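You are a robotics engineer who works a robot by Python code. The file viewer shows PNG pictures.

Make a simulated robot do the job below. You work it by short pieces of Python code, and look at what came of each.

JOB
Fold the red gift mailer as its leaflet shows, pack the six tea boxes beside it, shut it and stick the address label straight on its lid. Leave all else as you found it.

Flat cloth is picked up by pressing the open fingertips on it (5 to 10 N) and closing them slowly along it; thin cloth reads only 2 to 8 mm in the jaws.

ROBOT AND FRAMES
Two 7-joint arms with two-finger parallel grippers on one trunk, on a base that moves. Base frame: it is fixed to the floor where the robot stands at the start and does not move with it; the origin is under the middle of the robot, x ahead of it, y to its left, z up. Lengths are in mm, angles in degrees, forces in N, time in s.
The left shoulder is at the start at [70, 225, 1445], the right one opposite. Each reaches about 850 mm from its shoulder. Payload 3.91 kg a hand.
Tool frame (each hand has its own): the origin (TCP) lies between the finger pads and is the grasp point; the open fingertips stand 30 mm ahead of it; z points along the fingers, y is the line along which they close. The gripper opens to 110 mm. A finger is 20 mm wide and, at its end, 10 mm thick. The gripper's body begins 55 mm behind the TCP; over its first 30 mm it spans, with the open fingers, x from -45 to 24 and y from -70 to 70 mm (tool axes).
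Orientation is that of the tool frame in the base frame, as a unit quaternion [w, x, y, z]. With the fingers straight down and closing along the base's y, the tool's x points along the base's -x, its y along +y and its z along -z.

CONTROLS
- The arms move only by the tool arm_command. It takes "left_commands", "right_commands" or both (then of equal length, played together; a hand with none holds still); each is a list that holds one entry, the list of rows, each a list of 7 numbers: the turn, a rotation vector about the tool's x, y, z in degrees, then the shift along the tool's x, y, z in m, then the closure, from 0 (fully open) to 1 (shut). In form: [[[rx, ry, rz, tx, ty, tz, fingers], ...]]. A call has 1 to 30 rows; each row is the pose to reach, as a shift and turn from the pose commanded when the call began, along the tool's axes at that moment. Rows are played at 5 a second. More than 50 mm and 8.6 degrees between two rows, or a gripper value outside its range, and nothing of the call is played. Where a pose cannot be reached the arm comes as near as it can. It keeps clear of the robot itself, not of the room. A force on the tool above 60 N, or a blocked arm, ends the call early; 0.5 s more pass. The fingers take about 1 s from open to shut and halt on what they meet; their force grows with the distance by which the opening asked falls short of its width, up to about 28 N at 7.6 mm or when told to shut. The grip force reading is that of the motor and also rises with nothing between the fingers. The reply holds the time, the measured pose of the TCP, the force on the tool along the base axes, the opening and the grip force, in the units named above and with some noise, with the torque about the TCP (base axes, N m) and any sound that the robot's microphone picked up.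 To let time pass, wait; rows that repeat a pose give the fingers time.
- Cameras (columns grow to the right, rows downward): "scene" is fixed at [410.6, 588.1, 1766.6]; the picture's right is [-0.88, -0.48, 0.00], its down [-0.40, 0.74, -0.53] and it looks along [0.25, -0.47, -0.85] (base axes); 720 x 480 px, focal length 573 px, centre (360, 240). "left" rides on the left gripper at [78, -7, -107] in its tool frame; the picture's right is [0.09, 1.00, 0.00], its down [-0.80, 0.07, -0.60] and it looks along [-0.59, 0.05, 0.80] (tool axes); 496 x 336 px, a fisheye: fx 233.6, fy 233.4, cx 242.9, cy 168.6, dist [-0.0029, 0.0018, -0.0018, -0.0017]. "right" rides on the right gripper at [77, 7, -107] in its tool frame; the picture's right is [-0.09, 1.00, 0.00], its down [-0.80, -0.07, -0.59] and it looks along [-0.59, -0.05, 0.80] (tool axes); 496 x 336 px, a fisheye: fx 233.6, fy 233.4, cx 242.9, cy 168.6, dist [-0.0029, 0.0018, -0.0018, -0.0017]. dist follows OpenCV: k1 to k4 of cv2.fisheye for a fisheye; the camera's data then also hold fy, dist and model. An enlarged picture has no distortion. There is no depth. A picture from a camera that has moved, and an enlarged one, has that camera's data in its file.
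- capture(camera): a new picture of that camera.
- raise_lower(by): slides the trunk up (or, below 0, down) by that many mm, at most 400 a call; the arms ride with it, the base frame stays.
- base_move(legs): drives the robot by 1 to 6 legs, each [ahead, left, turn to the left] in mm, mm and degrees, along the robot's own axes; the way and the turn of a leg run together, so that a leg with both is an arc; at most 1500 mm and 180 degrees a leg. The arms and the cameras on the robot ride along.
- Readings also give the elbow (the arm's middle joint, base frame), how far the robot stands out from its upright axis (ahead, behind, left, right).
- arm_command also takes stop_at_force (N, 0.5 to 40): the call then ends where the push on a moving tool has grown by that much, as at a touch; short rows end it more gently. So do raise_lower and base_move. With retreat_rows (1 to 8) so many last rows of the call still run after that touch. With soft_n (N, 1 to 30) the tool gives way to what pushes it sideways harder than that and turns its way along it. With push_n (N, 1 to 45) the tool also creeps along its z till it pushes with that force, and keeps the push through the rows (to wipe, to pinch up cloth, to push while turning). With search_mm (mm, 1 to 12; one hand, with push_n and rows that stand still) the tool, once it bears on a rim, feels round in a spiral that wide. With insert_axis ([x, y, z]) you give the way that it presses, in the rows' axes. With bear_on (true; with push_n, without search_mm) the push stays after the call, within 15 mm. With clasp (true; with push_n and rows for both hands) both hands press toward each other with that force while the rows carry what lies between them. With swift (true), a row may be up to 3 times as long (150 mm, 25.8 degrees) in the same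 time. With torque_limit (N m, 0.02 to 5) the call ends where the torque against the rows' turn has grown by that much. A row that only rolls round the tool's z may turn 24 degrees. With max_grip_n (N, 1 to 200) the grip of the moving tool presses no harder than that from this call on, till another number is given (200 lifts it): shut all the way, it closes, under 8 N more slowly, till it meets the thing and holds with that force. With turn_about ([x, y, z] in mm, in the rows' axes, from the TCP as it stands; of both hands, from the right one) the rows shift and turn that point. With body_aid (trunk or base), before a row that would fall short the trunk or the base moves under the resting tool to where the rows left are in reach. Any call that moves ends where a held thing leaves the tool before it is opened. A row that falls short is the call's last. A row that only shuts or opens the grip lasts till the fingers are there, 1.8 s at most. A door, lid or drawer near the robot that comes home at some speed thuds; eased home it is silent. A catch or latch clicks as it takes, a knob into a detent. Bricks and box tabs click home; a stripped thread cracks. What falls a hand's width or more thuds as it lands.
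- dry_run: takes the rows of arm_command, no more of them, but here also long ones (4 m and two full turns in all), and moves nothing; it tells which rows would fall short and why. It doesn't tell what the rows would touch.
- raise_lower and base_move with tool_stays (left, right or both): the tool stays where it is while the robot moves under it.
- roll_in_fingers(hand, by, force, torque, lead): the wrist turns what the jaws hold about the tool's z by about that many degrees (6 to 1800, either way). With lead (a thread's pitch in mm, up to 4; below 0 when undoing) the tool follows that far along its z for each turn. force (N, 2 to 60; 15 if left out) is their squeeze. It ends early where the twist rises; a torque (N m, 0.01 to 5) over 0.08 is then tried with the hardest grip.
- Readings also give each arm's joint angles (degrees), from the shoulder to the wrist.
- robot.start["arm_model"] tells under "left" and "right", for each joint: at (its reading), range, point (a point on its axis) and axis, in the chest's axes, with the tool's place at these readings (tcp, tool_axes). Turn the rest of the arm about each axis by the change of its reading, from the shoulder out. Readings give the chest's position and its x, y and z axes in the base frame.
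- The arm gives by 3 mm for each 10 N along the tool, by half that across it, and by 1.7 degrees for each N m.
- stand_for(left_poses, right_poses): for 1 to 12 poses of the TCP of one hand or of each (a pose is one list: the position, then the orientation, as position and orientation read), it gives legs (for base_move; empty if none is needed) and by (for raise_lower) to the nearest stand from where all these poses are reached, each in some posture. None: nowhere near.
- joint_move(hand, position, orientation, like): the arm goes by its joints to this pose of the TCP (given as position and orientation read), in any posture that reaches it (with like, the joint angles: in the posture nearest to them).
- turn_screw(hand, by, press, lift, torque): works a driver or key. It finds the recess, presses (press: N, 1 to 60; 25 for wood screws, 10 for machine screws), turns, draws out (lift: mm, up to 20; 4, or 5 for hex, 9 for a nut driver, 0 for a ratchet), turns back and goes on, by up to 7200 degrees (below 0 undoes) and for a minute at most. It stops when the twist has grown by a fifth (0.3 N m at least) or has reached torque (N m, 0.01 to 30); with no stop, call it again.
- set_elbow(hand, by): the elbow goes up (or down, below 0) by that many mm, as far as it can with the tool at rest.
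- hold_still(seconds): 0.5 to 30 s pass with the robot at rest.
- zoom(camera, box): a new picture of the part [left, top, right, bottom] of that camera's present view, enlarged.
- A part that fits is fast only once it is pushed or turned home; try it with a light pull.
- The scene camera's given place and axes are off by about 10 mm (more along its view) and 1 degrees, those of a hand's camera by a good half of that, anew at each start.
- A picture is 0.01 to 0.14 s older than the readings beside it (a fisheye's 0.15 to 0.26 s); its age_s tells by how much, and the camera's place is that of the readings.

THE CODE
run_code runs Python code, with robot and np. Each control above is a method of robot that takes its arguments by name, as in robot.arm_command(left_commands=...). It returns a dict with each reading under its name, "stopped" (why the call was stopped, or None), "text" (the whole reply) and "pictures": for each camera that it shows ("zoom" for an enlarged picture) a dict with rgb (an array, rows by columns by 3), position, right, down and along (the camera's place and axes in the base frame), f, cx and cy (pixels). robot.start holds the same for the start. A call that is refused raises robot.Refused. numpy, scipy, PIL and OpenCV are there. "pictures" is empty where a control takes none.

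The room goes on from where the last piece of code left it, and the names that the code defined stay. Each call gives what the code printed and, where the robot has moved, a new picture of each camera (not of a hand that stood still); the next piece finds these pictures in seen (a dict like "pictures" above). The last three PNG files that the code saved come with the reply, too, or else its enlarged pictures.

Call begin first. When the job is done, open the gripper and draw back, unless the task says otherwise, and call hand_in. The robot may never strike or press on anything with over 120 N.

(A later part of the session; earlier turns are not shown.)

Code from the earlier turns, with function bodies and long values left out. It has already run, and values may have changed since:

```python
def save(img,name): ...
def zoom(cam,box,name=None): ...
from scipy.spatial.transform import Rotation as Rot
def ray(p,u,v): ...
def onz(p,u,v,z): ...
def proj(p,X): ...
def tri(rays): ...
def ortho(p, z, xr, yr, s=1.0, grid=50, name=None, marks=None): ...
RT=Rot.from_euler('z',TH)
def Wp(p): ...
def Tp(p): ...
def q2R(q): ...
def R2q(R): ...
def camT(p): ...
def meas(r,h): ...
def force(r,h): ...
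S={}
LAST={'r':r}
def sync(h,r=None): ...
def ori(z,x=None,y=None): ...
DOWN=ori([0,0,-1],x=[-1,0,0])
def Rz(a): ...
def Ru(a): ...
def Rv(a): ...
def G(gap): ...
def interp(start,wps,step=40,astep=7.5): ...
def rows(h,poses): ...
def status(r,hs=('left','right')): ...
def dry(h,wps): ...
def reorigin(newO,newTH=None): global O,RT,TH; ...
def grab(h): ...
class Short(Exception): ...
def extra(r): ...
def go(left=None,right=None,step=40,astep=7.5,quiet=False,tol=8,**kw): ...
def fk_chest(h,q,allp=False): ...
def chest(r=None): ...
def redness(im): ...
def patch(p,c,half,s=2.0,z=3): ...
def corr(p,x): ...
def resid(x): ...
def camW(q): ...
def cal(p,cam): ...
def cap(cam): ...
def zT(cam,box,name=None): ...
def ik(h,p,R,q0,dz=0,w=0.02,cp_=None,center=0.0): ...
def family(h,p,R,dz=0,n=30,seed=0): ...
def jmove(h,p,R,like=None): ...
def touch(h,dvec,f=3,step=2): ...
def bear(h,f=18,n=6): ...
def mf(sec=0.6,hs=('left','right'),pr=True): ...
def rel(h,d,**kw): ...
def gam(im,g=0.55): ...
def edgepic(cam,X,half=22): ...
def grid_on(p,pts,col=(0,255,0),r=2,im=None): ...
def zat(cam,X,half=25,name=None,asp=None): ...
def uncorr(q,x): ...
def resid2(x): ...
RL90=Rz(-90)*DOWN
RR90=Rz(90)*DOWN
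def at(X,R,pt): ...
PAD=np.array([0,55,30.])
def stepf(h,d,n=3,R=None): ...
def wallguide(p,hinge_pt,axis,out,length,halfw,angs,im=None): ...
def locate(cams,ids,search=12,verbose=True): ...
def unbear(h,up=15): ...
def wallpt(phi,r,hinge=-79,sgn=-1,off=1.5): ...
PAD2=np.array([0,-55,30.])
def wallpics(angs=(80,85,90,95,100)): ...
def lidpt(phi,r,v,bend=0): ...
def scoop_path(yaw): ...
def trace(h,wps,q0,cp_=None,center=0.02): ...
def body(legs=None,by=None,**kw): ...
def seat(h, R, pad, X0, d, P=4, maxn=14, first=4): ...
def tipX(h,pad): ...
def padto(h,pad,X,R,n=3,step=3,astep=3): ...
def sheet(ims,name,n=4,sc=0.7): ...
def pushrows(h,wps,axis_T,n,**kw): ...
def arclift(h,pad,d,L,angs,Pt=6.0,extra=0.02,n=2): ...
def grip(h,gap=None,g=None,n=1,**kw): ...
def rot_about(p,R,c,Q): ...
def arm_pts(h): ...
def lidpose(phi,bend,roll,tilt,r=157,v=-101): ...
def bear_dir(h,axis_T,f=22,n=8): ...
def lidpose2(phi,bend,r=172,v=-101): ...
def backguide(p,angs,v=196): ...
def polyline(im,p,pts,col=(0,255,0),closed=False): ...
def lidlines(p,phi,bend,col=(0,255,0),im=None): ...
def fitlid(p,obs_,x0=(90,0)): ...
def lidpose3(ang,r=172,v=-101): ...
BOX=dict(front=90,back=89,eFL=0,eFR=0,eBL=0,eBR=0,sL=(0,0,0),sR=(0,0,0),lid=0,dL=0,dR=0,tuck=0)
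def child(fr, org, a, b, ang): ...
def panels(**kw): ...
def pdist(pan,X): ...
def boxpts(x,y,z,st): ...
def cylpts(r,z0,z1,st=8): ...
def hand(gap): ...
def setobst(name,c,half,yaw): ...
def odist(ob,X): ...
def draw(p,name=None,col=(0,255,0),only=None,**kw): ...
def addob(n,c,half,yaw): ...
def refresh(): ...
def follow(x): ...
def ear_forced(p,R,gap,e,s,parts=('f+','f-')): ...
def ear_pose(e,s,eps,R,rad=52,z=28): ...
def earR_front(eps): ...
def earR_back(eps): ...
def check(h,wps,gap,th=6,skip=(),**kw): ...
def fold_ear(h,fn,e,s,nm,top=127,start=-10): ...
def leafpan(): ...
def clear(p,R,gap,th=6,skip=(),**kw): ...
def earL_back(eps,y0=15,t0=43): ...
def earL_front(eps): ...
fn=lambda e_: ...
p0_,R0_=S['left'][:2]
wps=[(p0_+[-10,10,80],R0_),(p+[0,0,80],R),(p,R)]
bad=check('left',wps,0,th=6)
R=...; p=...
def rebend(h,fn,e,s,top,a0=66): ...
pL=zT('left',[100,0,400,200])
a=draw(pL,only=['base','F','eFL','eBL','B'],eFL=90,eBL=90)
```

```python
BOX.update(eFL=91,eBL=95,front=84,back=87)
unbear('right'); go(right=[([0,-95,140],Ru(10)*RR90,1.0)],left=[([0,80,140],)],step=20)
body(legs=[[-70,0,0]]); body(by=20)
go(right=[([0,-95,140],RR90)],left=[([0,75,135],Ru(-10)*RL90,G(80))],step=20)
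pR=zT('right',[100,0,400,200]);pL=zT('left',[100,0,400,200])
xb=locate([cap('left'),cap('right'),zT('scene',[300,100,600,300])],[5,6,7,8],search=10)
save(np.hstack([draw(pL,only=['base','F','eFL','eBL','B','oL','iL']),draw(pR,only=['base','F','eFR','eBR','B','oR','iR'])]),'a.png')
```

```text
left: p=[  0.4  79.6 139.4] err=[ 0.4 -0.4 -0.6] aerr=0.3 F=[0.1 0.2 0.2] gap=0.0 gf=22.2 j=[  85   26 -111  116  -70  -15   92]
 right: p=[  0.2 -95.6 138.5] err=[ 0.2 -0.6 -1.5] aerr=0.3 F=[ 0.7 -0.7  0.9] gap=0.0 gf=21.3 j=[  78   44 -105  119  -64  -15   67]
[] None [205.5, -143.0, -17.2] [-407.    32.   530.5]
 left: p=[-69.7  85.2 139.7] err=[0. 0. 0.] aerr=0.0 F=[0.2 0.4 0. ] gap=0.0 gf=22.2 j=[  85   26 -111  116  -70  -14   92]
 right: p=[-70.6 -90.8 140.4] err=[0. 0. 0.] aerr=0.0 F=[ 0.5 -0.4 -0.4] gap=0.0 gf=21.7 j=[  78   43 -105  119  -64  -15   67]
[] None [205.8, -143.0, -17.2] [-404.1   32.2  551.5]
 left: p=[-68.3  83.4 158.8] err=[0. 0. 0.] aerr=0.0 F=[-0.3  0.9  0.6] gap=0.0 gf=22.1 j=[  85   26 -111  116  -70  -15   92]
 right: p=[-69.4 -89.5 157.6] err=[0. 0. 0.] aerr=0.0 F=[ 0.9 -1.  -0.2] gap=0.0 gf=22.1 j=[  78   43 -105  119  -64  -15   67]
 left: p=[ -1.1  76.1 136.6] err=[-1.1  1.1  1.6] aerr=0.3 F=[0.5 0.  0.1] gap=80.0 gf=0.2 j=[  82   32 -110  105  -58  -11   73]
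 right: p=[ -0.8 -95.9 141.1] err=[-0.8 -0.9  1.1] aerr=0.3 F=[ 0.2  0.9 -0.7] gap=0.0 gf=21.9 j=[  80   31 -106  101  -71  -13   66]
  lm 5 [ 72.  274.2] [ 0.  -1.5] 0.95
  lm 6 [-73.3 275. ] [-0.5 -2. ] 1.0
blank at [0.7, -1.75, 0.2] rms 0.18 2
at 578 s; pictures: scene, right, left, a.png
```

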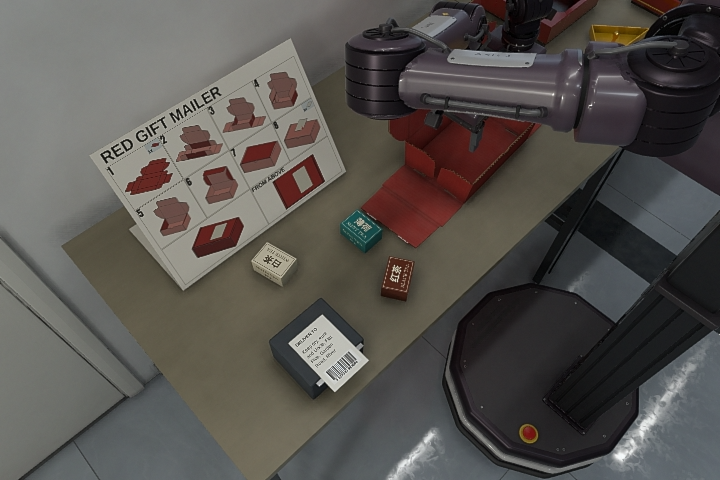

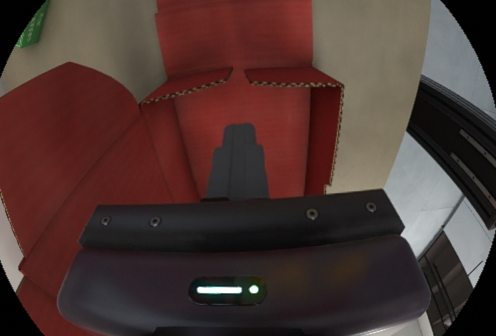

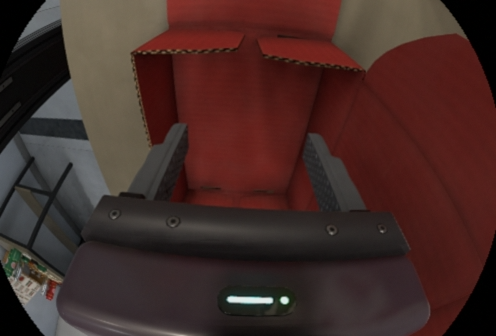

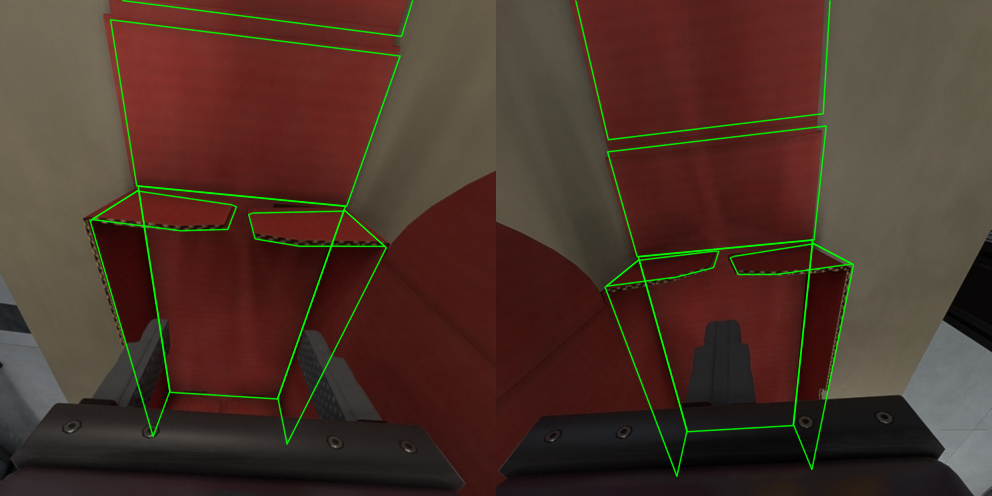

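```python
follow([0,0.3,0.4])
Rl=Ru(-10)*RL90
wps=[(at([0,72,18],Rl,[0,0,30]),Rl)]
check('left',wps,80,th=8,skip=('table','base'))
go(left=wps,step=15); touch('left',[0,0,-20]); bear_dir('left',[0,0,-1],30)
rebend('right',earR_back,1,-1,134); BOX['eBR']=92
Rr=Ru(4)*DOWN
wps=[([-10,-200,140],Rz(45)*DOWN,0.0),(at([-3,-283,70],Rr,PAD2),Rr,0.0)]
check('right',wps,110); print(dry('right',wps))
go(right=wps,step=20,astep=6)
pR=cap('right'); ortho(pR,3,(-120,120),(-380,-110),3,grid=20,name='a.png')
```

```text
check left {}
 left: p=[-0.8 78.  47.7] err=[-0.8  0.8  0.2] aerr=0.3 F=[0.  0.3 0. ] gap=80.0 gf=0.0 j=[  72   28 -115   93  -48  -14   64]
  >> ["stopped in row 9 (left hand): the force on the tool changed by as much as was asked; the commanded pose now lies on the row's line, as far along as the tool got"]
 left: p=[-1.9 77.5 34.9] err=[0. 0. 0.] aerr=0.0 F=[ 0.5 -0.2  1. ] gap=80.0 gf=0.1 j=[  71   27 -116   91  -46  -13   64]
  >> []
 left: p=[-1.9 77.5 34.1] err=[0. 0. 0.] aerr=0.0 F=[-4.6  4.7 29.6] gap=80.5 gf=0.6 j=[  71   26 -116   90  -46  -13   64]
check right {}
[ 0.4 -1.2 -0.1] 133.70487524221065
check right {}
every row is in reach
 right: p=[  -1.7 -232.3  105.4] err=[ 1.3 -2.   1.6] aerr=0.3 F=[-0.1 -0.2  0.3] gap=109.8 gf=0.1 j=[ 68  54 -96  98 -65 -13 128]
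at 598 s; pictures: scene, right, left, a.png
```

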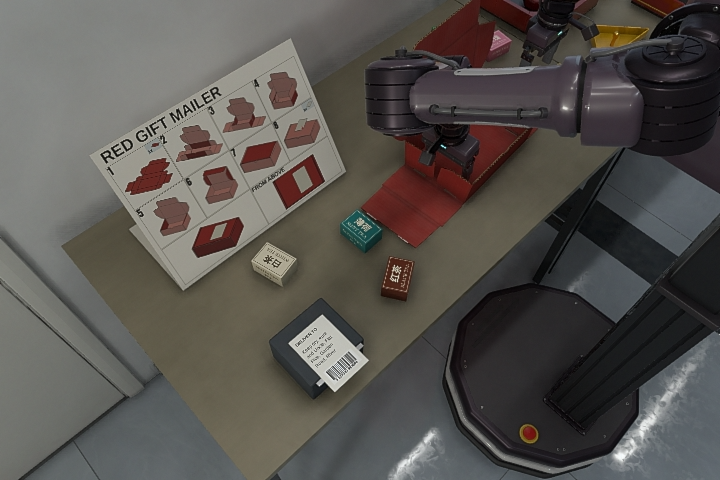

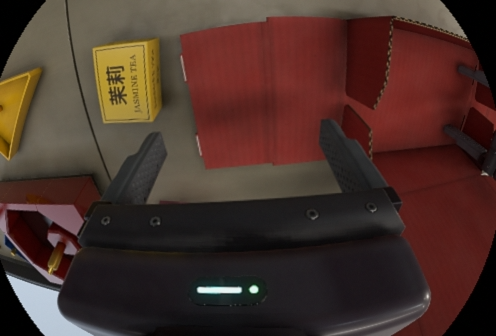

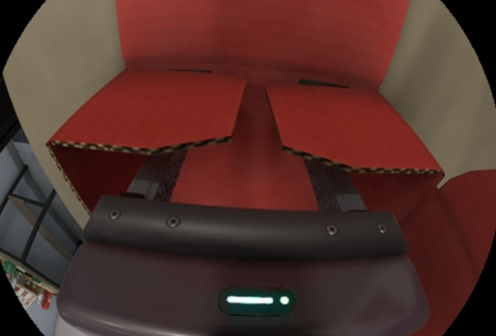

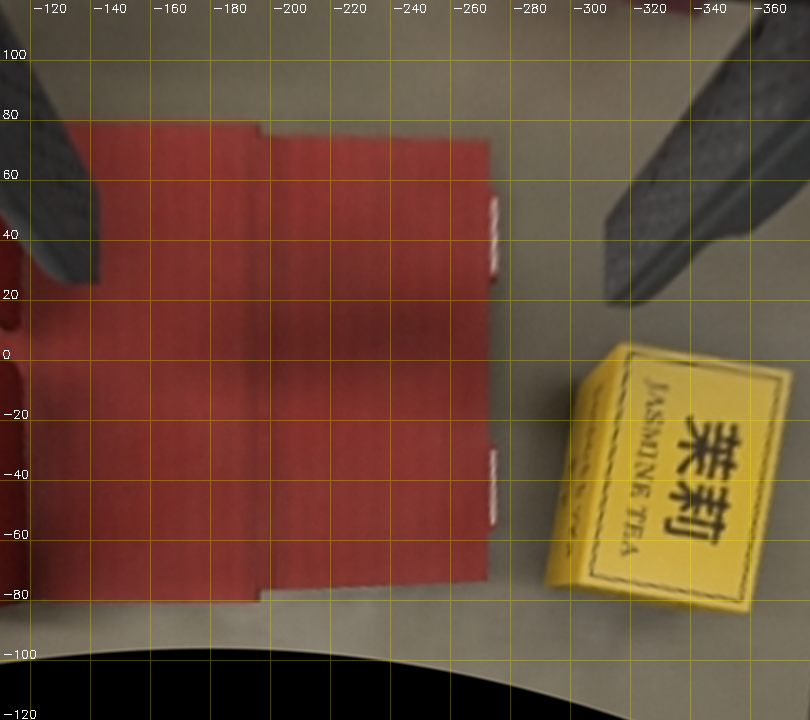

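```python
Rr=Ru(3.5)*DOWN
f=seat('right',Rr,PAD2,[9,-281],[0,1,0],P=4,first=5)
p0=S['right'][0].copy()
r=pushrows('right',[(p0+[0,0.3,8],),(p0+[0,1.5,18],),(p0+[0,3.8,28],)],[0,1,0],4.5,step=4)
print(tipX('right',PAD2)); zT('right',[100,20,400,200],'a.png')
```

```text
>> ["stopped in row 9 (right hand): the force on the tool changed by as much as was asked; the commanded pose now lies on the row's line, as far along as the tool got"]
 right: p=[   9.  -229.7   34.5] err=[0. 0. 0.] aerr=0.0 F=[0.3 0.6 0.6] gap=109.8 gf=0.1 j=[  62   46 -100   86  -56  -14  122]
seated [ 0.3 -4.5  1.6] [   8.1 -271.7    0.2]
  >> []
 right: p=[   8.6 -217.4   61.5] err=[0. 0. 0.] aerr=0.0 F=[ 0.9 -3.4  0.1] gap=109.8 gf=0.0 j=[ 64  47 -98  90 -61 -15 126]
[   8.4 -270.7   28.4]
at 616 s; pictures: scene, right, a.png
```

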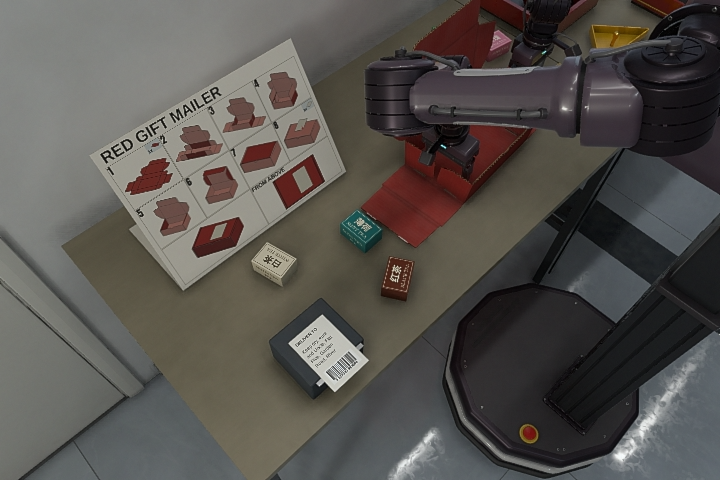

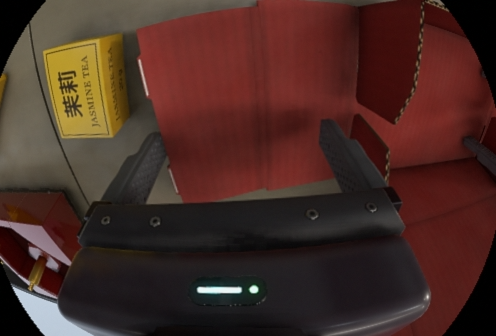

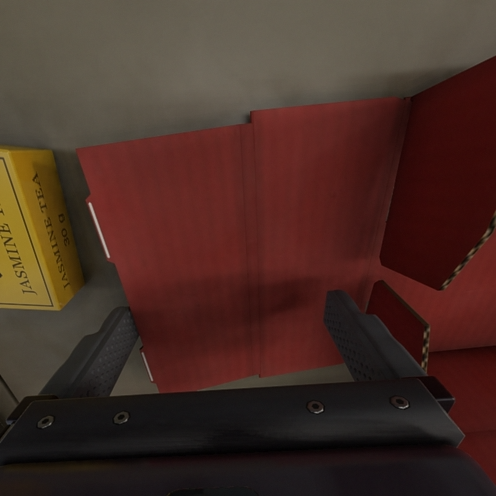

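```python
def side_arc(h,pad,s,Rb,targets,P=4.0):
    for th1,tilt in targets:
        X=tipX(h,pad); rv=s*X[1]-124; rz=X[2]-1.5; rad=np.hypot(rv,rz); th0=np.degrees(np.arctan2(rz,rv))
        R0=S[h][1]; R1=Ru(-s*tilt)*Rb; wps=[]; k=max(2,int((th1-th0)/2.2))
        for i in range(1,k+1):
            a=np.radians(th0+(th1-th0)*i/k); Ri=Rot.from_rotvec((R1*R0.inv()).as_rotvec()*i/k)*R0
            wps.append((at([X[0],s*(124+rad*np.cos(a)),1.5+rad*np.sin(a)],Ri,pad),Ri))
        am=np.radians((th0+th1)/2*0.7)
        r=pushrows(h,wps,[0,-s*np.cos(am),-np.sin(am)],P,step=8)
        X=tipX(h,pad); f=force(r,h); print('   tip',X,'rad',np.hypot(s*X[1]-124,X[2]-1.5),'ang',np.degrees(np.arctan2(X[2]-1.5,s*X[1]-124)))
        if np.linalg.norm(f)<1.2: return False
    return True
ok=side_arc('right',PAD2,-1,DOWN,((25,5),(40,10)),P=3.5)
zT('right',[100,20,400,200],'a.png')
```

```text
>> []
 right: p=[   8.4 -204.3   99.1] err=[0. 0. 0.] aerr=0.0 F=[-0.3 -1.3 -0.3] gap=109.8 gf=0.0 j=[ 67  49 -95  95 -65 -13 129]
   tip [   8.5 -256.5   64.4] rad 146.6425119622742 ang 25.389635352598603
  >> []
 right: p=[   8.2 -185.9  136.1] err=[0. 0. 0.] aerr=0.0 F=[0.5 0.2 0.3] gap=109.8 gf=0.1 j=[ 68  52 -92 100 -67  -9 131]
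   tip [   8.3 -234.8   96.9] rad 146.24222572232625 ang 40.741915637866256
at 619 s; pictures: scene, right, a.png
```

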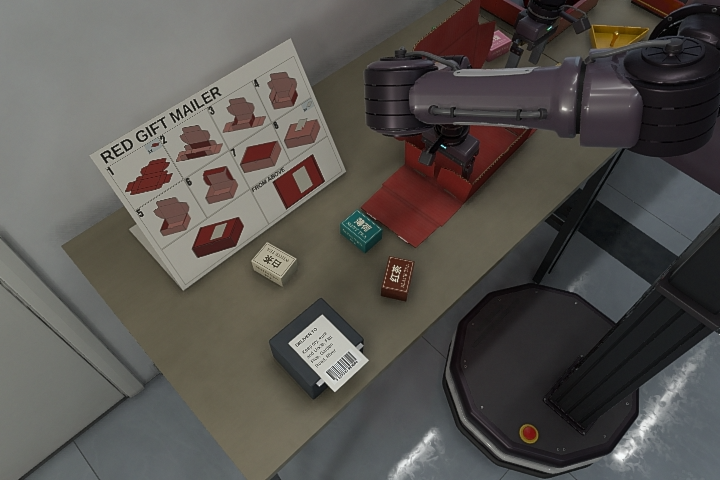

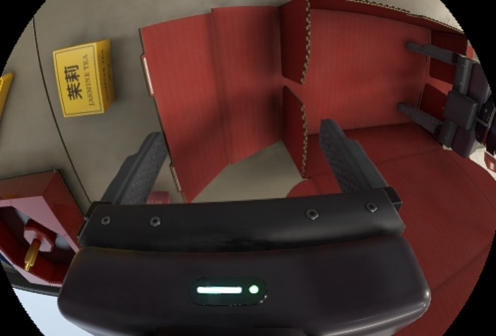

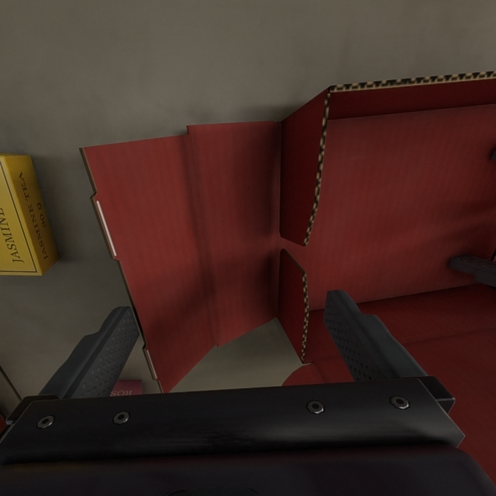

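```python
def sidept(s,ang,rad,u=9): a=np.radians(ang); return np.array([u,s*(124+rad*np.cos(a)),1.5+rad*np.sin(a)])
for ang,rad,tilt in ((44,144,12),(52,142,16),(61,139,20),(70,133,24),(80,125,26),(90,120,26),(97,118,26)):
    f=padto('right',PAD2,sidept(-1,ang,rad),Ru(tilt)*DOWN,step=5,n=2); print(ang,f,tipX('right',PAD2))
    if np.linalg.norm(f)>7: break
draw(zT('right',[60,0,400,200]),'a.png',only=['oR','stR','iR'],sR=(88,12,12))
```

```text
44 [0.2 0.2 0.1] [  10.8 -227.8  100.6]
52 [ 0.  -0.1 -0.4] [  10.8 -211.4  111.8]
61 [ 0.3 -0.4  0.1] [  10.6 -190.8  120.3]
70 [0.2 0.  0. ] [  10.2 -169.5  125.7]
80 [-0.1  0.1  0.1] [  10.6 -146.1  123.8]
90 [0.1 0.  0.1] [   9.9 -124.8  119.7]
97 [ 0.  -0.  -0.1] [  10.7 -109.6  118.1]
at 629 s; pictures: scene, right, a.png
```

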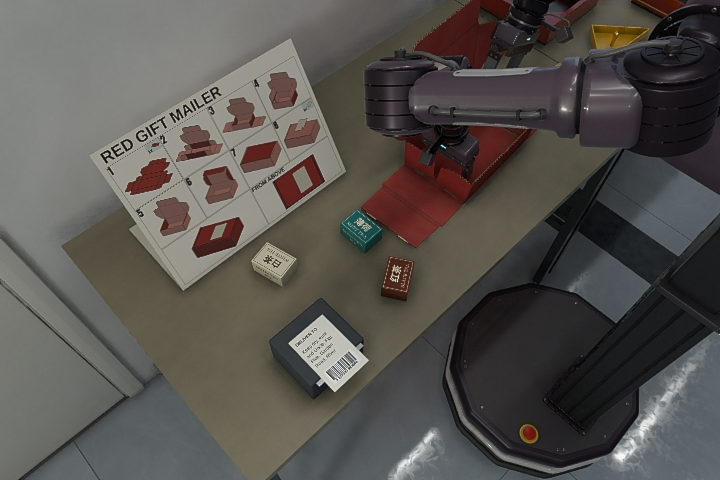

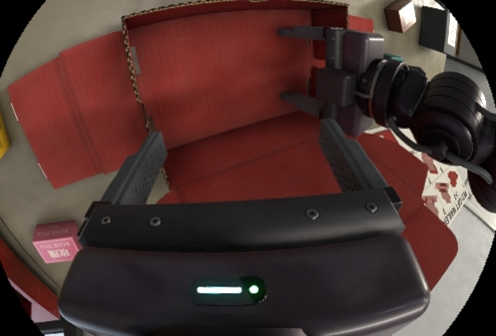

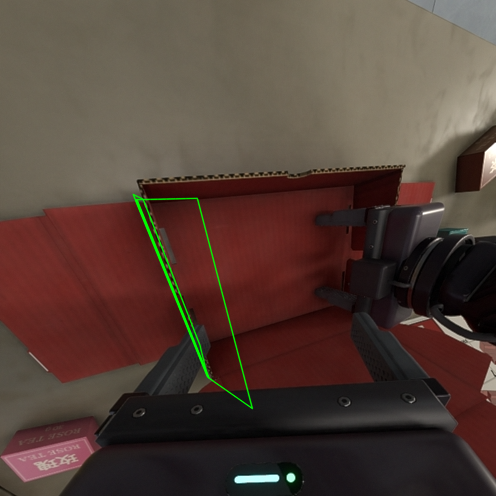

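```python
padto('right',PAD2,[9,-200,125],Ru(20)*DOWN,step=15,astep=6,n=0)
padto('right',PAD2,[9,-285,90],Ru(15)*DOWN,step=15,astep=6,n=1)
z=zT('right',[100,20,400,200]); im=draw(z,only=['oR','iR'],sR=(0,0,0),col=(255,255,0))
for an in (10,20):
    (o,ea,eb,n),poly=panels(sR=(an,0,0))['iR']; polyline(im,z,[o+ea*a+eb*b for a,b in poly],(0,255,0),True)
save(im,'a.png'); zz=zT('scene',[470,50,620,150]); draw(zz,'b.png',only=['oR','iR'],sR=(10,0,0))
```

```text
at 633 s; pictures: scene, right, a.png, b.png
```

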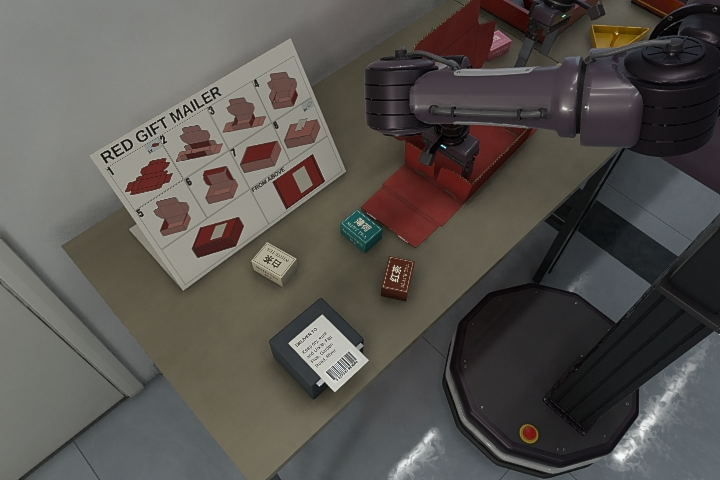

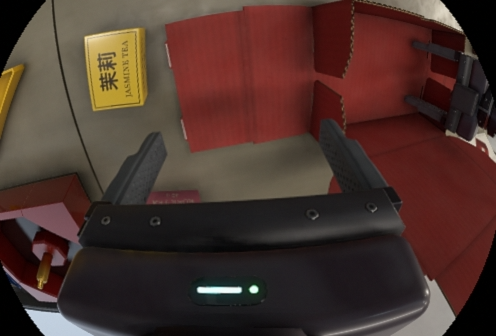

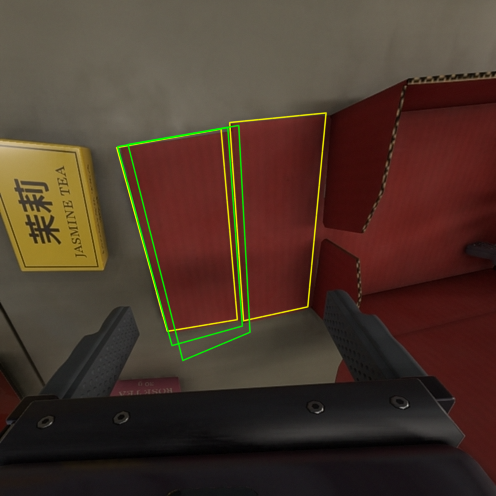

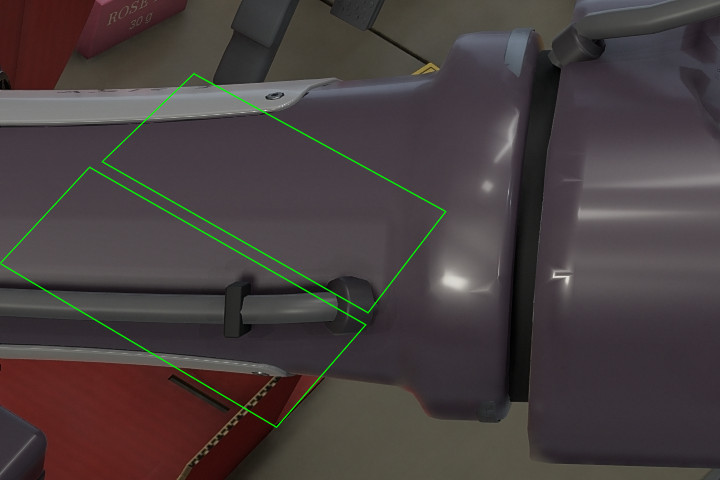

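```python
def raise_side(h,pad,s,Rb,u=9,v0=281):
    R=Ru(-s*3.5)*Rb
    f=seat(h,R,pad,[u,s*v0],[0,-s,0],P=3.5,first=5)
    p0=S[h][0].copy(); r0=s*tipX(h,pad)[1]-124+0.5
    r=pushrows(h,[(p0+[0,-s*0.3,8],),(p0+[0,-s*1.5,18],),(p0+[0,-s*3.8,28],)],[0,-s,0],4.5,step=4)
    print(tipX(h,pad))
    if -force(r,h)@np.array([0,-s,0])<1.2: return False
    for ang,dr,tilt in ((16,3.5,4),(22,6.5,5),(30,11,8),(40,16,12),(50,20,16),(60,24,20),(70,28,24),(80,31,26),(90,33,26),(98,35,26)):
        f=padto(h,pad,sidept(s,ang,r0-dr,u),Ru(-s*tilt)*Rb,step=6,n=2); print(ang,f,tipX(h,pad))
        if np.linalg.norm(f)>8 or np.linalg.norm(f)<0.6: return False
    return True
ok=raise_side('right',PAD2,-1,DOWN); print(ok)
draw(zT('right',[60,0,400,200]),'a.png',only=['oR','stR','iR'],sR=(88,12,12))
```

```text
>> ["stopped in row 6 (right hand): the force on the tool changed by as much as was asked; the commanded pose now lies on the row's line, as far along as the tool got"]
 right: p=[   9.1 -229.    33.7] err=[0. 0. 0.] aerr=0.0 F=[0.5 0.3 0.6] gap=109.7 gf=0.0 j=[ 60  46 -97  85 -58 -15 121]
seated [-0.4 -4.4  1.5] [   8.6 -273.1    0.5]
  >> []
 right: p=[   9.1 -216.2   62.3] err=[0. 0. 0.] aerr=0.0 F=[ 0.9 -3.2  0. ] gap=109.9 gf=0.1 j=[ 62  47 -94  90 -62 -16 125]
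[   9.  -269.5   29.5]
16 [-0.4 -5.6  1.6] [   9.1 -266.6   41.8]
22 [-1.  -5.7  2.2] [   8.6 -258.2   55.1]
30 [-0.1 -2.6  1.9] [   7.7 -243.8   70.6]
40 [-0.3 -1.8  0.5] [   9.6 -226.1   87.5]
50 [ 0.6 -1.  -0.3] [   8.5 -206.7  100.4]
60 [-0.4 -1.6  0.8] [   9.3 -186.1  110.7]
70 [-0.1 -1.1  0.1] [   9.6 -165.4  115.4]
80 [-0.1 -1.5  0.4] [   7.4 -144.   119.1]
90 [ 0.2 -1.1  0.4] [   9.  -123.   119.6]
98 [ 0.7 -0.6  0.7] [  10.  -107.9  116.7]
True
at 662 s; pictures: scene, right, a.png
```

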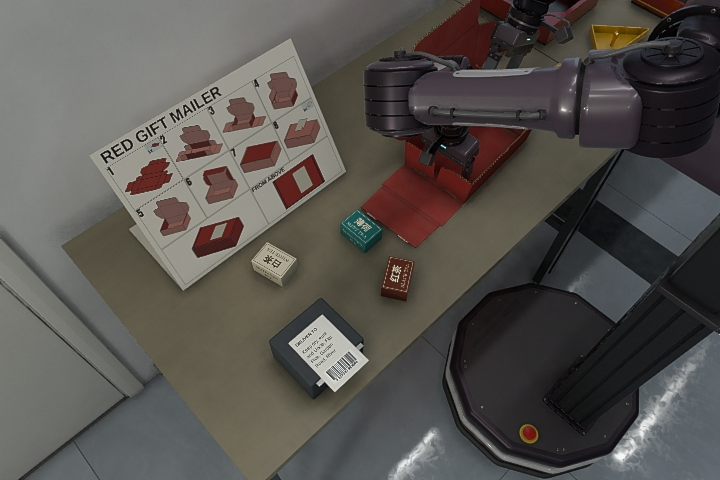

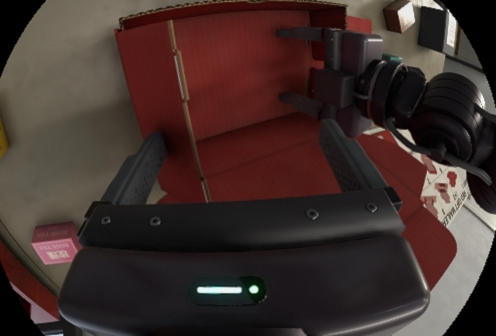

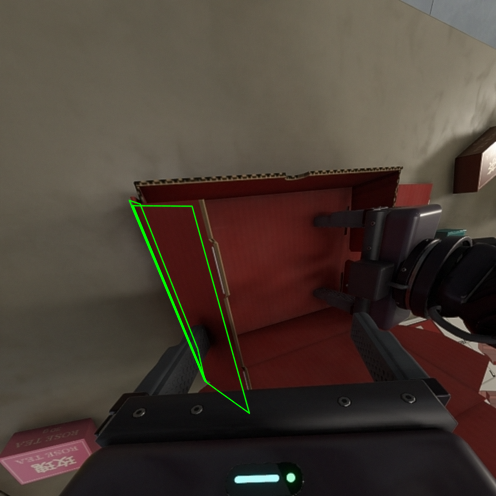

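```python
for X in ([9,-122,105],[9,-128,85],[9,-129,62],[9,-126,60]):
    f=padto('right',PAD2,X,Ru(26)*DOWN,step=5,n=2); print(f,tipX('right',PAD2))
    if np.linalg.norm(f)>7: break
a=draw(zT('right',[60,0,400,200]),only=['oR','stR','iR'],sR=(90,10,10))
for X in ([9,-140,62],[9,-165,65],[9,-200,70],[9,-215,110]):
    f=padto('right',PAD2,X,Ru(26)*DOWN,step=6,n=2); print(f,tipX('right',PAD2))
b=draw(zT('right',[60,0,400,200]),only=['oR','stR','iR'],sR=(60,10,10)); save(np.hstack([a,b]),'a.png')
```

```text
[-0.  -0.9  0.5] [   9.4 -120.6  106.1]
[ 0.2 -0.7 -0.2] [   9.4 -128.    85.9]
[ 0.5 -0.5 -0.8] [  10.5 -128.5   62.3]
[ 0.1 -0.9  0.6] [   9.6 -125.7   60.2]
[-0.1 -0.3 -0.3] [   9.9 -138.7   61.7]
[0.3 0.2 0.1] [   9.2 -163.4   64.7]
[ 0.1 -0.1 -0.2] [  10.3 -198.5   69.7]
[0.  0.2 0.1] [   9.8 -213.8  109.6]
at 673 s; pictures: scene, right, a.png
```

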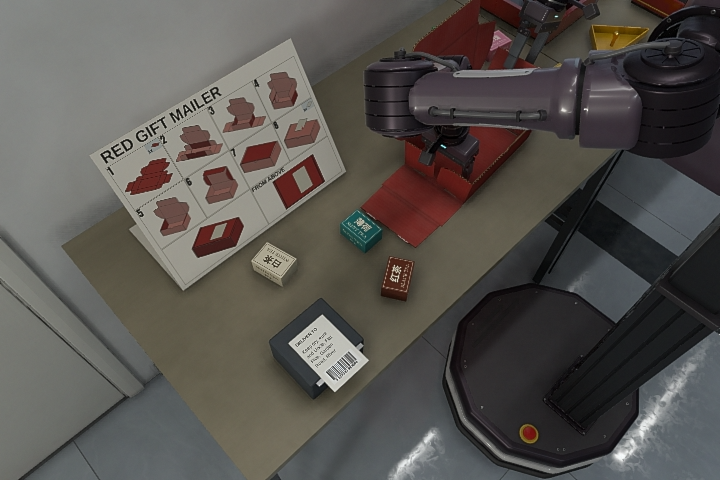

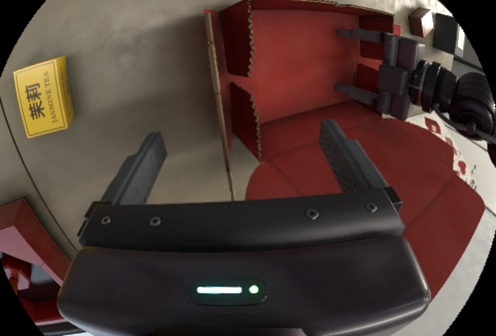

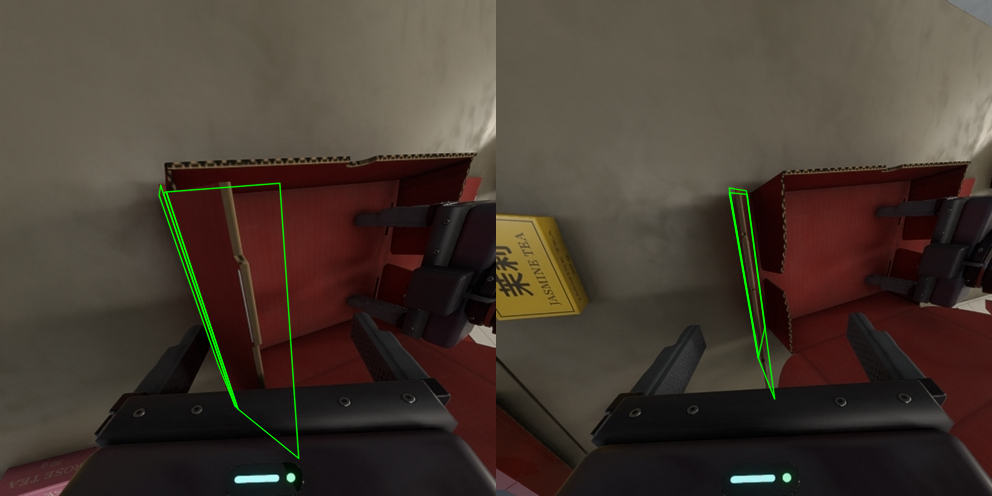

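```python
BOX.update(sR=(65,6,6),front=81)
Rr=Rv(-20)*DOWN
wps=[([-20,-160,200],Ru(10)*DOWN,G(80))]
check('right',wps,110); go(right=wps,step=20,astep=6)
unbear('left'); go(left=[([0,85,135],),([-10,200,150],Rz(-45)*DOWN,0.0),(at([-12,284,70],Ru(-4)*DOWN,PAD),Ru(-4)*DOWN)],step=20,astep=6)
wps=[([-20,-45,190],Rz(25)*Rr),(at([15,-45,90],Rr,[0,0,30]),Rz(25)*Rr)]
check('right',wps,80); print(dry('right',wps))
pL=cap('left'); ortho(pL,3,(-120,120),(110,380),3,grid=20,name='a.png')
```

```text
check right {}
 right: p=[ -18.6 -160.   199.8] err=[ 1.4 -0.  -0.2] aerr=0.8 F=[ 0.6 -0.3 -0.2] gap=80.0 gf=0.0 j=[ 73  54 -87 113 -75  -7 143]
 left: p=[-12.2 231.1 104.5] err=[-0.2 -0.1  0.7] aerr=0.2 F=[0.9 0.6 1.3] gap=109.9 gf=0.1 j=[  75   56 -108  109  -60  -15  143]
check right {}
every row is in reach
at 680 s; pictures: scene, right, left, a.png
```

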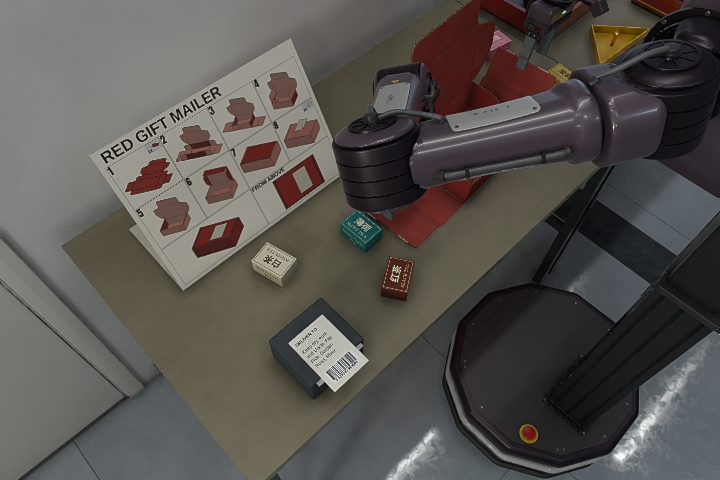

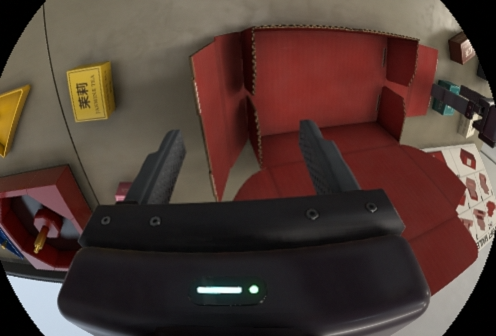

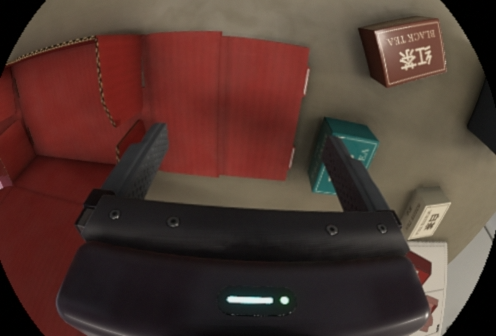

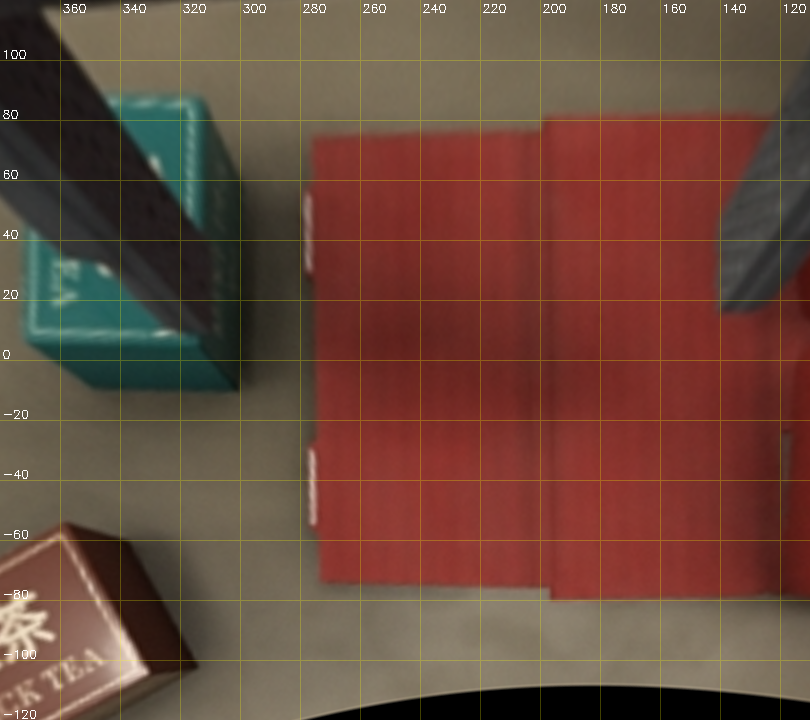

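```python
Rh=Rz(25)*Rr
wps=[([-20,-45,190],Rh),(at([18,-40,90],Rh,[0,0,30]),Rh),(at([18,-40,20],Rh,[0,0,30]),Rh)]
bad=check('right',wps,80,skip=('table','base'))
go(right=wps,step=20,astep=6); touch('right',[0,0,-22]); bear_dir('right',[0,0,-1],28)
def padg(h,sy,gap0,gap1,X,R,**kw):
    pad0=np.array([0,sy*gap0/2,30.]); X0=S[h][0]+S[h][1].apply(pad0); R0=S[h][1]; rv=(R*R0.inv()).as_rotvec()
    k=max(2,int(np.ceil(np.linalg.norm(np.array(X)-X0)/kw.get('step',6))),int(np.ceil(np.degrees(np.linalg.norm(rv))/3))); wps=[]
    for i in range(1,k+1):
        g=gap0+(gap1-gap0)*i/k; Ri=Rot.from_rotvec(rv*i/k)*R0; wps.append((at(X0+(np.array(X)-X0)*i/k,Ri,[0,sy*g/2,30]),Ri,G(g)))
    r=go(**{h:wps+[wps[-1]]*2},quiet=True,tol=15); key=h+'_mean force'
    return RT.inv().apply(r[key]) if key in r else force(r,h)
h='left'; s=1; pad=PAD; u=-13; Rb=Rz(0.7)*DOWN
f=seat(h,Ru(-3.5)*Rb,pad,[u,281.5],[0,-1,0],P=3.5,first=5)
p0=S[h][0].copy(); r0=tipX(h,pad)[1]-124+0.5
r=pushrows(h,[(p0+[0,-0.3,8],),(p0+[0,-1.5,18],),(p0+[0,-3.8,28],)],[0,-1,0],4.5,step=4); print(tipX(h,pad))
if force(r,h)[1]>1.2:
    gp=110
    for ang,dr,tilt,g1 in ((16,3.5,4,110),(22,6.5,5,110),(30,11,8,110),(40,16,12,110),(50,20,16,110),(60,24,20,110),(70,28,24,95),(80,31,26,80),(90,33,26,65)):
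        f=padg(h,1,gp,g1,sidept(1,ang,r0-dr,u),Ru(-tilt)*Rb); gp=g1; print(ang,f,tipX(h,[0,gp/2,30]))
        if np.linalg.norm(f)>8 or np.linalg.norm(f)<0.4: break
draw(zT('left',[100,0,440,200]),'a.png',only=['oL','stL','iL','F'],sL=(80,15,15))
```

```text
check right {}
 right: p=[ 10.1 -42.4  49.5] err=[1.4 1.9 1.3] aerr=0.6 F=[-0.3  0.1  0.4] gap=80.0 gf=0.0 j=[  60   32 -104   97  -41  -37  110]
  >> ["stopped in row 9 (right hand): the force on the tool changed by as much as was asked; the commanded pose now lies on the row's line, as far along as the tool got"]
 right: p=[  9.2 -43.4  35.8] err=[0. 0. 0.] aerr=0.0 F=[-0.5 -0.  -0.3] gap=80.0 gf=0.0 j=[  60   31 -105   95  -38  -37  109]
  >> []
 right: p=[  9.2 -43.6  33.9] err=[0. 0. 0.] aerr=0.0 F=[-4.2 -3.4 27.5] gap=80.0 gf=0.1 j=[  59   31 -105   94  -37  -37  108]
  >> ["stopped in row 8 (left hand): the force on the tool changed by as much as was asked; the commanded pose now lies on the row's line, as far along as the tool got"]
 left: p=[-12.2 229.6  32.8] err=[0. 0. 0.] aerr=0.0 F=[0.3 0.2 1. ] gap=109.9 gf=0.0 j=[  66   49 -110   97  -51  -18  138]
seated [-0.1  3.6  1.7] [-11.3 274.7   0.4]
  >> []
 left: p=[-11.3 220.   61.6] err=[0. 0. 0.] aerr=0.0 F=[ 0.5  2.1 -0.1] gap=109.9 gf=0.0 j=[  68   50 -107  101  -56  -18  141]
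[-11.8 273.2  28.4]
16 [0.9 5.2 1.6] [-12.1 267.4  41.5]
22 [1.7 4.2 1.2] [-12.3 256.6  55.6]
30 [-0.7  2.9  1.2] [-11.3 244.8  72. ]
40 [0.3 2.5 1.4] [-13.4 225.8  88.6]
50 [0.4 1.9 0.1] [-12.4 205.3 104.1]
60 [-0.8  1.1  0.3] [-13.9 185.8 112.9]
70 [-0.2  1.5  0.6] [-12.8 164.3 117.9]
80 [-0.6  0.9  0.9] [-12.6 142.4 120.7]
90 [0.2 1.1 1.1] [-12.5 121.  121.7]
at 714 s; pictures: scene, right, left, a.png
```

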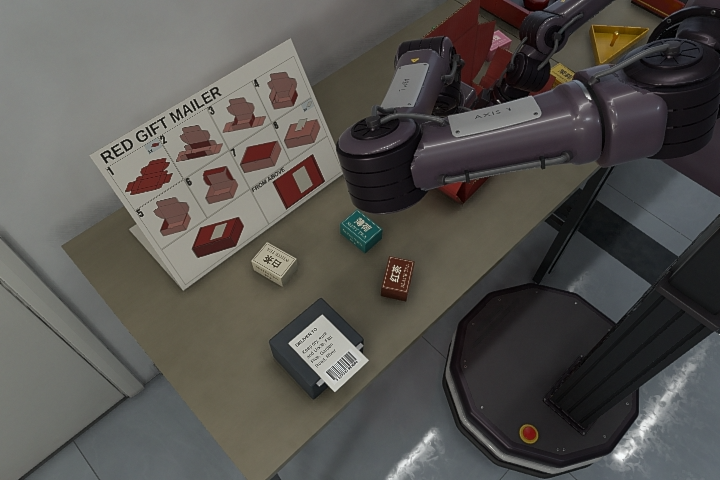

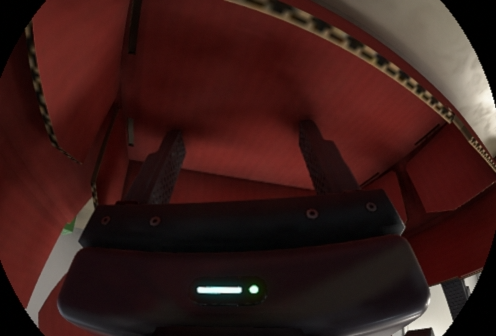

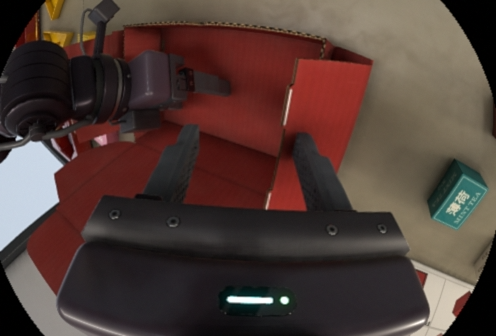

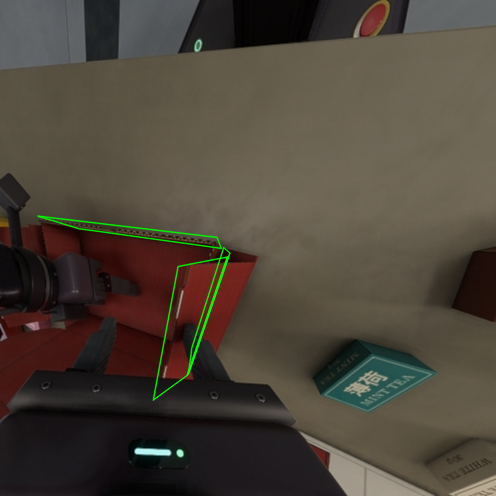

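```python
pd=np.array([0,gp/2,30.])
f=padg('left',1,gp,110,[u,165,118],Ru(-26)*Rb); gp=110; pd=PAD
for X in ([u,200,95],[u,195,56],[u,160,56],[u,140,57],[u,130,58],[u,126.5,58]):
    f=padto('left',pd,X,Ru(-24)*Rb,step=8,n=2); print(f,tipX('left',pd))
    if np.linalg.norm(f)>6: break
a=draw(zT('left',[100,0,440,200]),only=['oL','stL','iL'],sL=(90,10,10))
for X in ([u,150,60],[u,200,65],[u,210,120],[u,200,165]):
    f=padto('left',pd,X,Ru(-20)*Rb,step=8,n=0)
b=draw(zT('left',[100,0,440,200]),only=['oL','stL','iL','F'],sL=(65,10,10)); save(np.hstack([a,b]),'a.png')
```

```text
[0.2 0.3 0.4] [-13.  197.4  95.4]
[-0.1  1.   0.5] [-11.6 192.6  55.6]
[ 0.9  1.7 -0.4] [-13.2 157.   56.7]
[0.4 1.7 0.6] [-14.  137.4  57.6]
[-0.   1.5  1.1] [-13.1 126.9  59.7]
[-0.8  3.9  0.2] [-13.4 125.2  59.3]
at 729 s; pictures: scene, left, a.png
```

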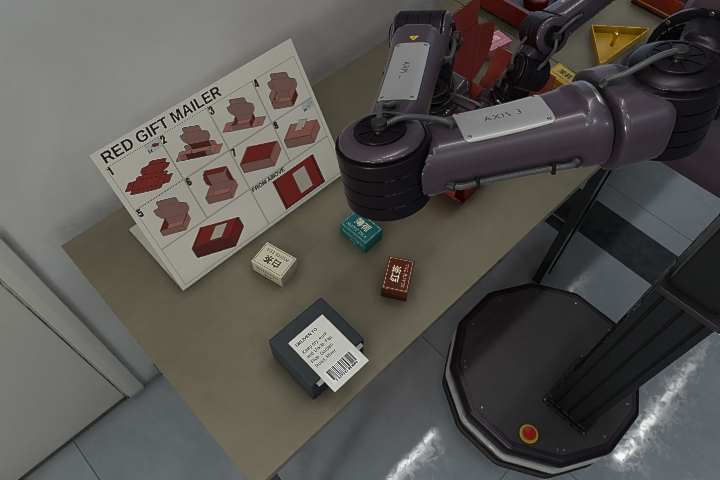

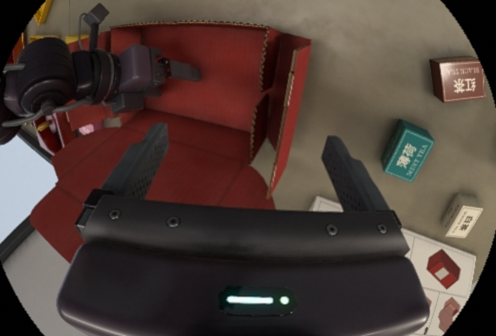

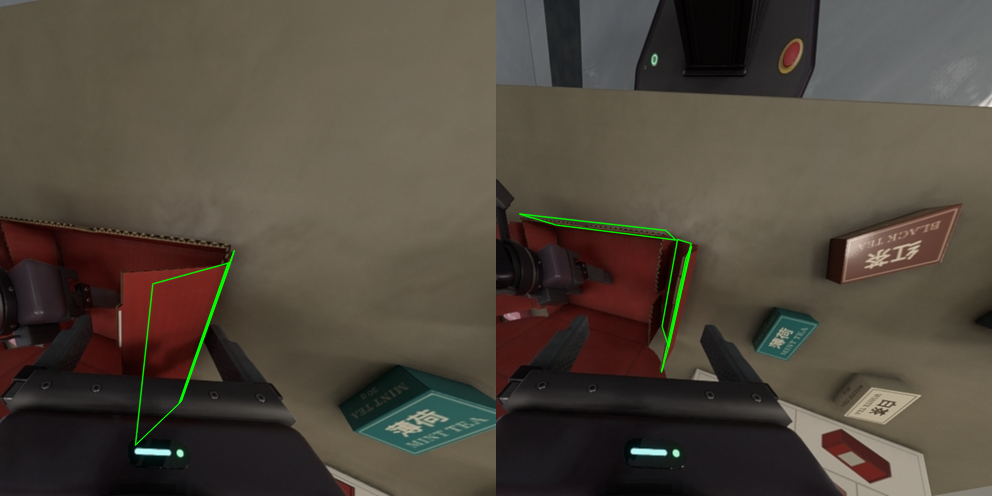

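```python
BOX.update(sL=(58,17,17),front=82)
Rn=Rz(-25)*Rv(-35)*DOWN
def support(R,d,gap=0,zmax=None):
    H=hand(gap); X=R.apply(np.vstack([H['f+'],H['f-']])-[0,0,30]); return X[np.argmax(X@np.array(d))]
sp=support(Rn,[1,0,0]); print(sp)
def nudge_pose(uu): return at(np.array([uu,80,58])-sp,Rn,[0,0,30])
wps=[([-60,200,215],Ru(-10)*DOWN,1.0),([-130,130,170],Rn),(nudge_pose(-100),Rn)]
bad=check('left',wps,0,th=5); print(dry('left',wps), clear(nudge_pose(-80),Rn,0,front=90))
if not bad:
    go(left=wps,step=20,astep=6)
    for uu in (-86,-82,-79.5):
        f=stepf('left',nudge_pose(uu)-S['left'][0]); print(uu,f)
    go(left=[(nudge_pose(-100),),([-130,130,170],),([-40,150,215],DOWN)],step=15,astep=6)
    draw(zT('left',[60,0,400,200]),'a.png',only=['F','eFL','eBL','B','oL','iL'],front=89)
```

```text
[11.7  5.6  5.7]
check left {}
every row is in reach [('f+', 'F', -0.5), ('f-', 'F', 3.7)]
 left: p=[-126.9   78.6   79.4] err=[ 0.4 -3.1  2.6] aerr=0.4 F=[-0.2 -0.5  0. ] gap=0.2 gf=21.6 j=[  45   42 -125  121   39  -62   61]
-86 [-0.3  0.3 -0.6]
-82 [-0.6  0.4 -0.2]
-79.5 [-0.7  0.5  0. ]
 left: p=[-39.2 146.4 215.4] err=[ 0.8 -3.6  0.4] aerr=0.4 F=[-0.3  0.  -0.7] gap=0.2 gf=21.5 j=[ 82  43 -95 121 -84 -11 172]
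at 742 s; pictures: scene, left, a.png
```

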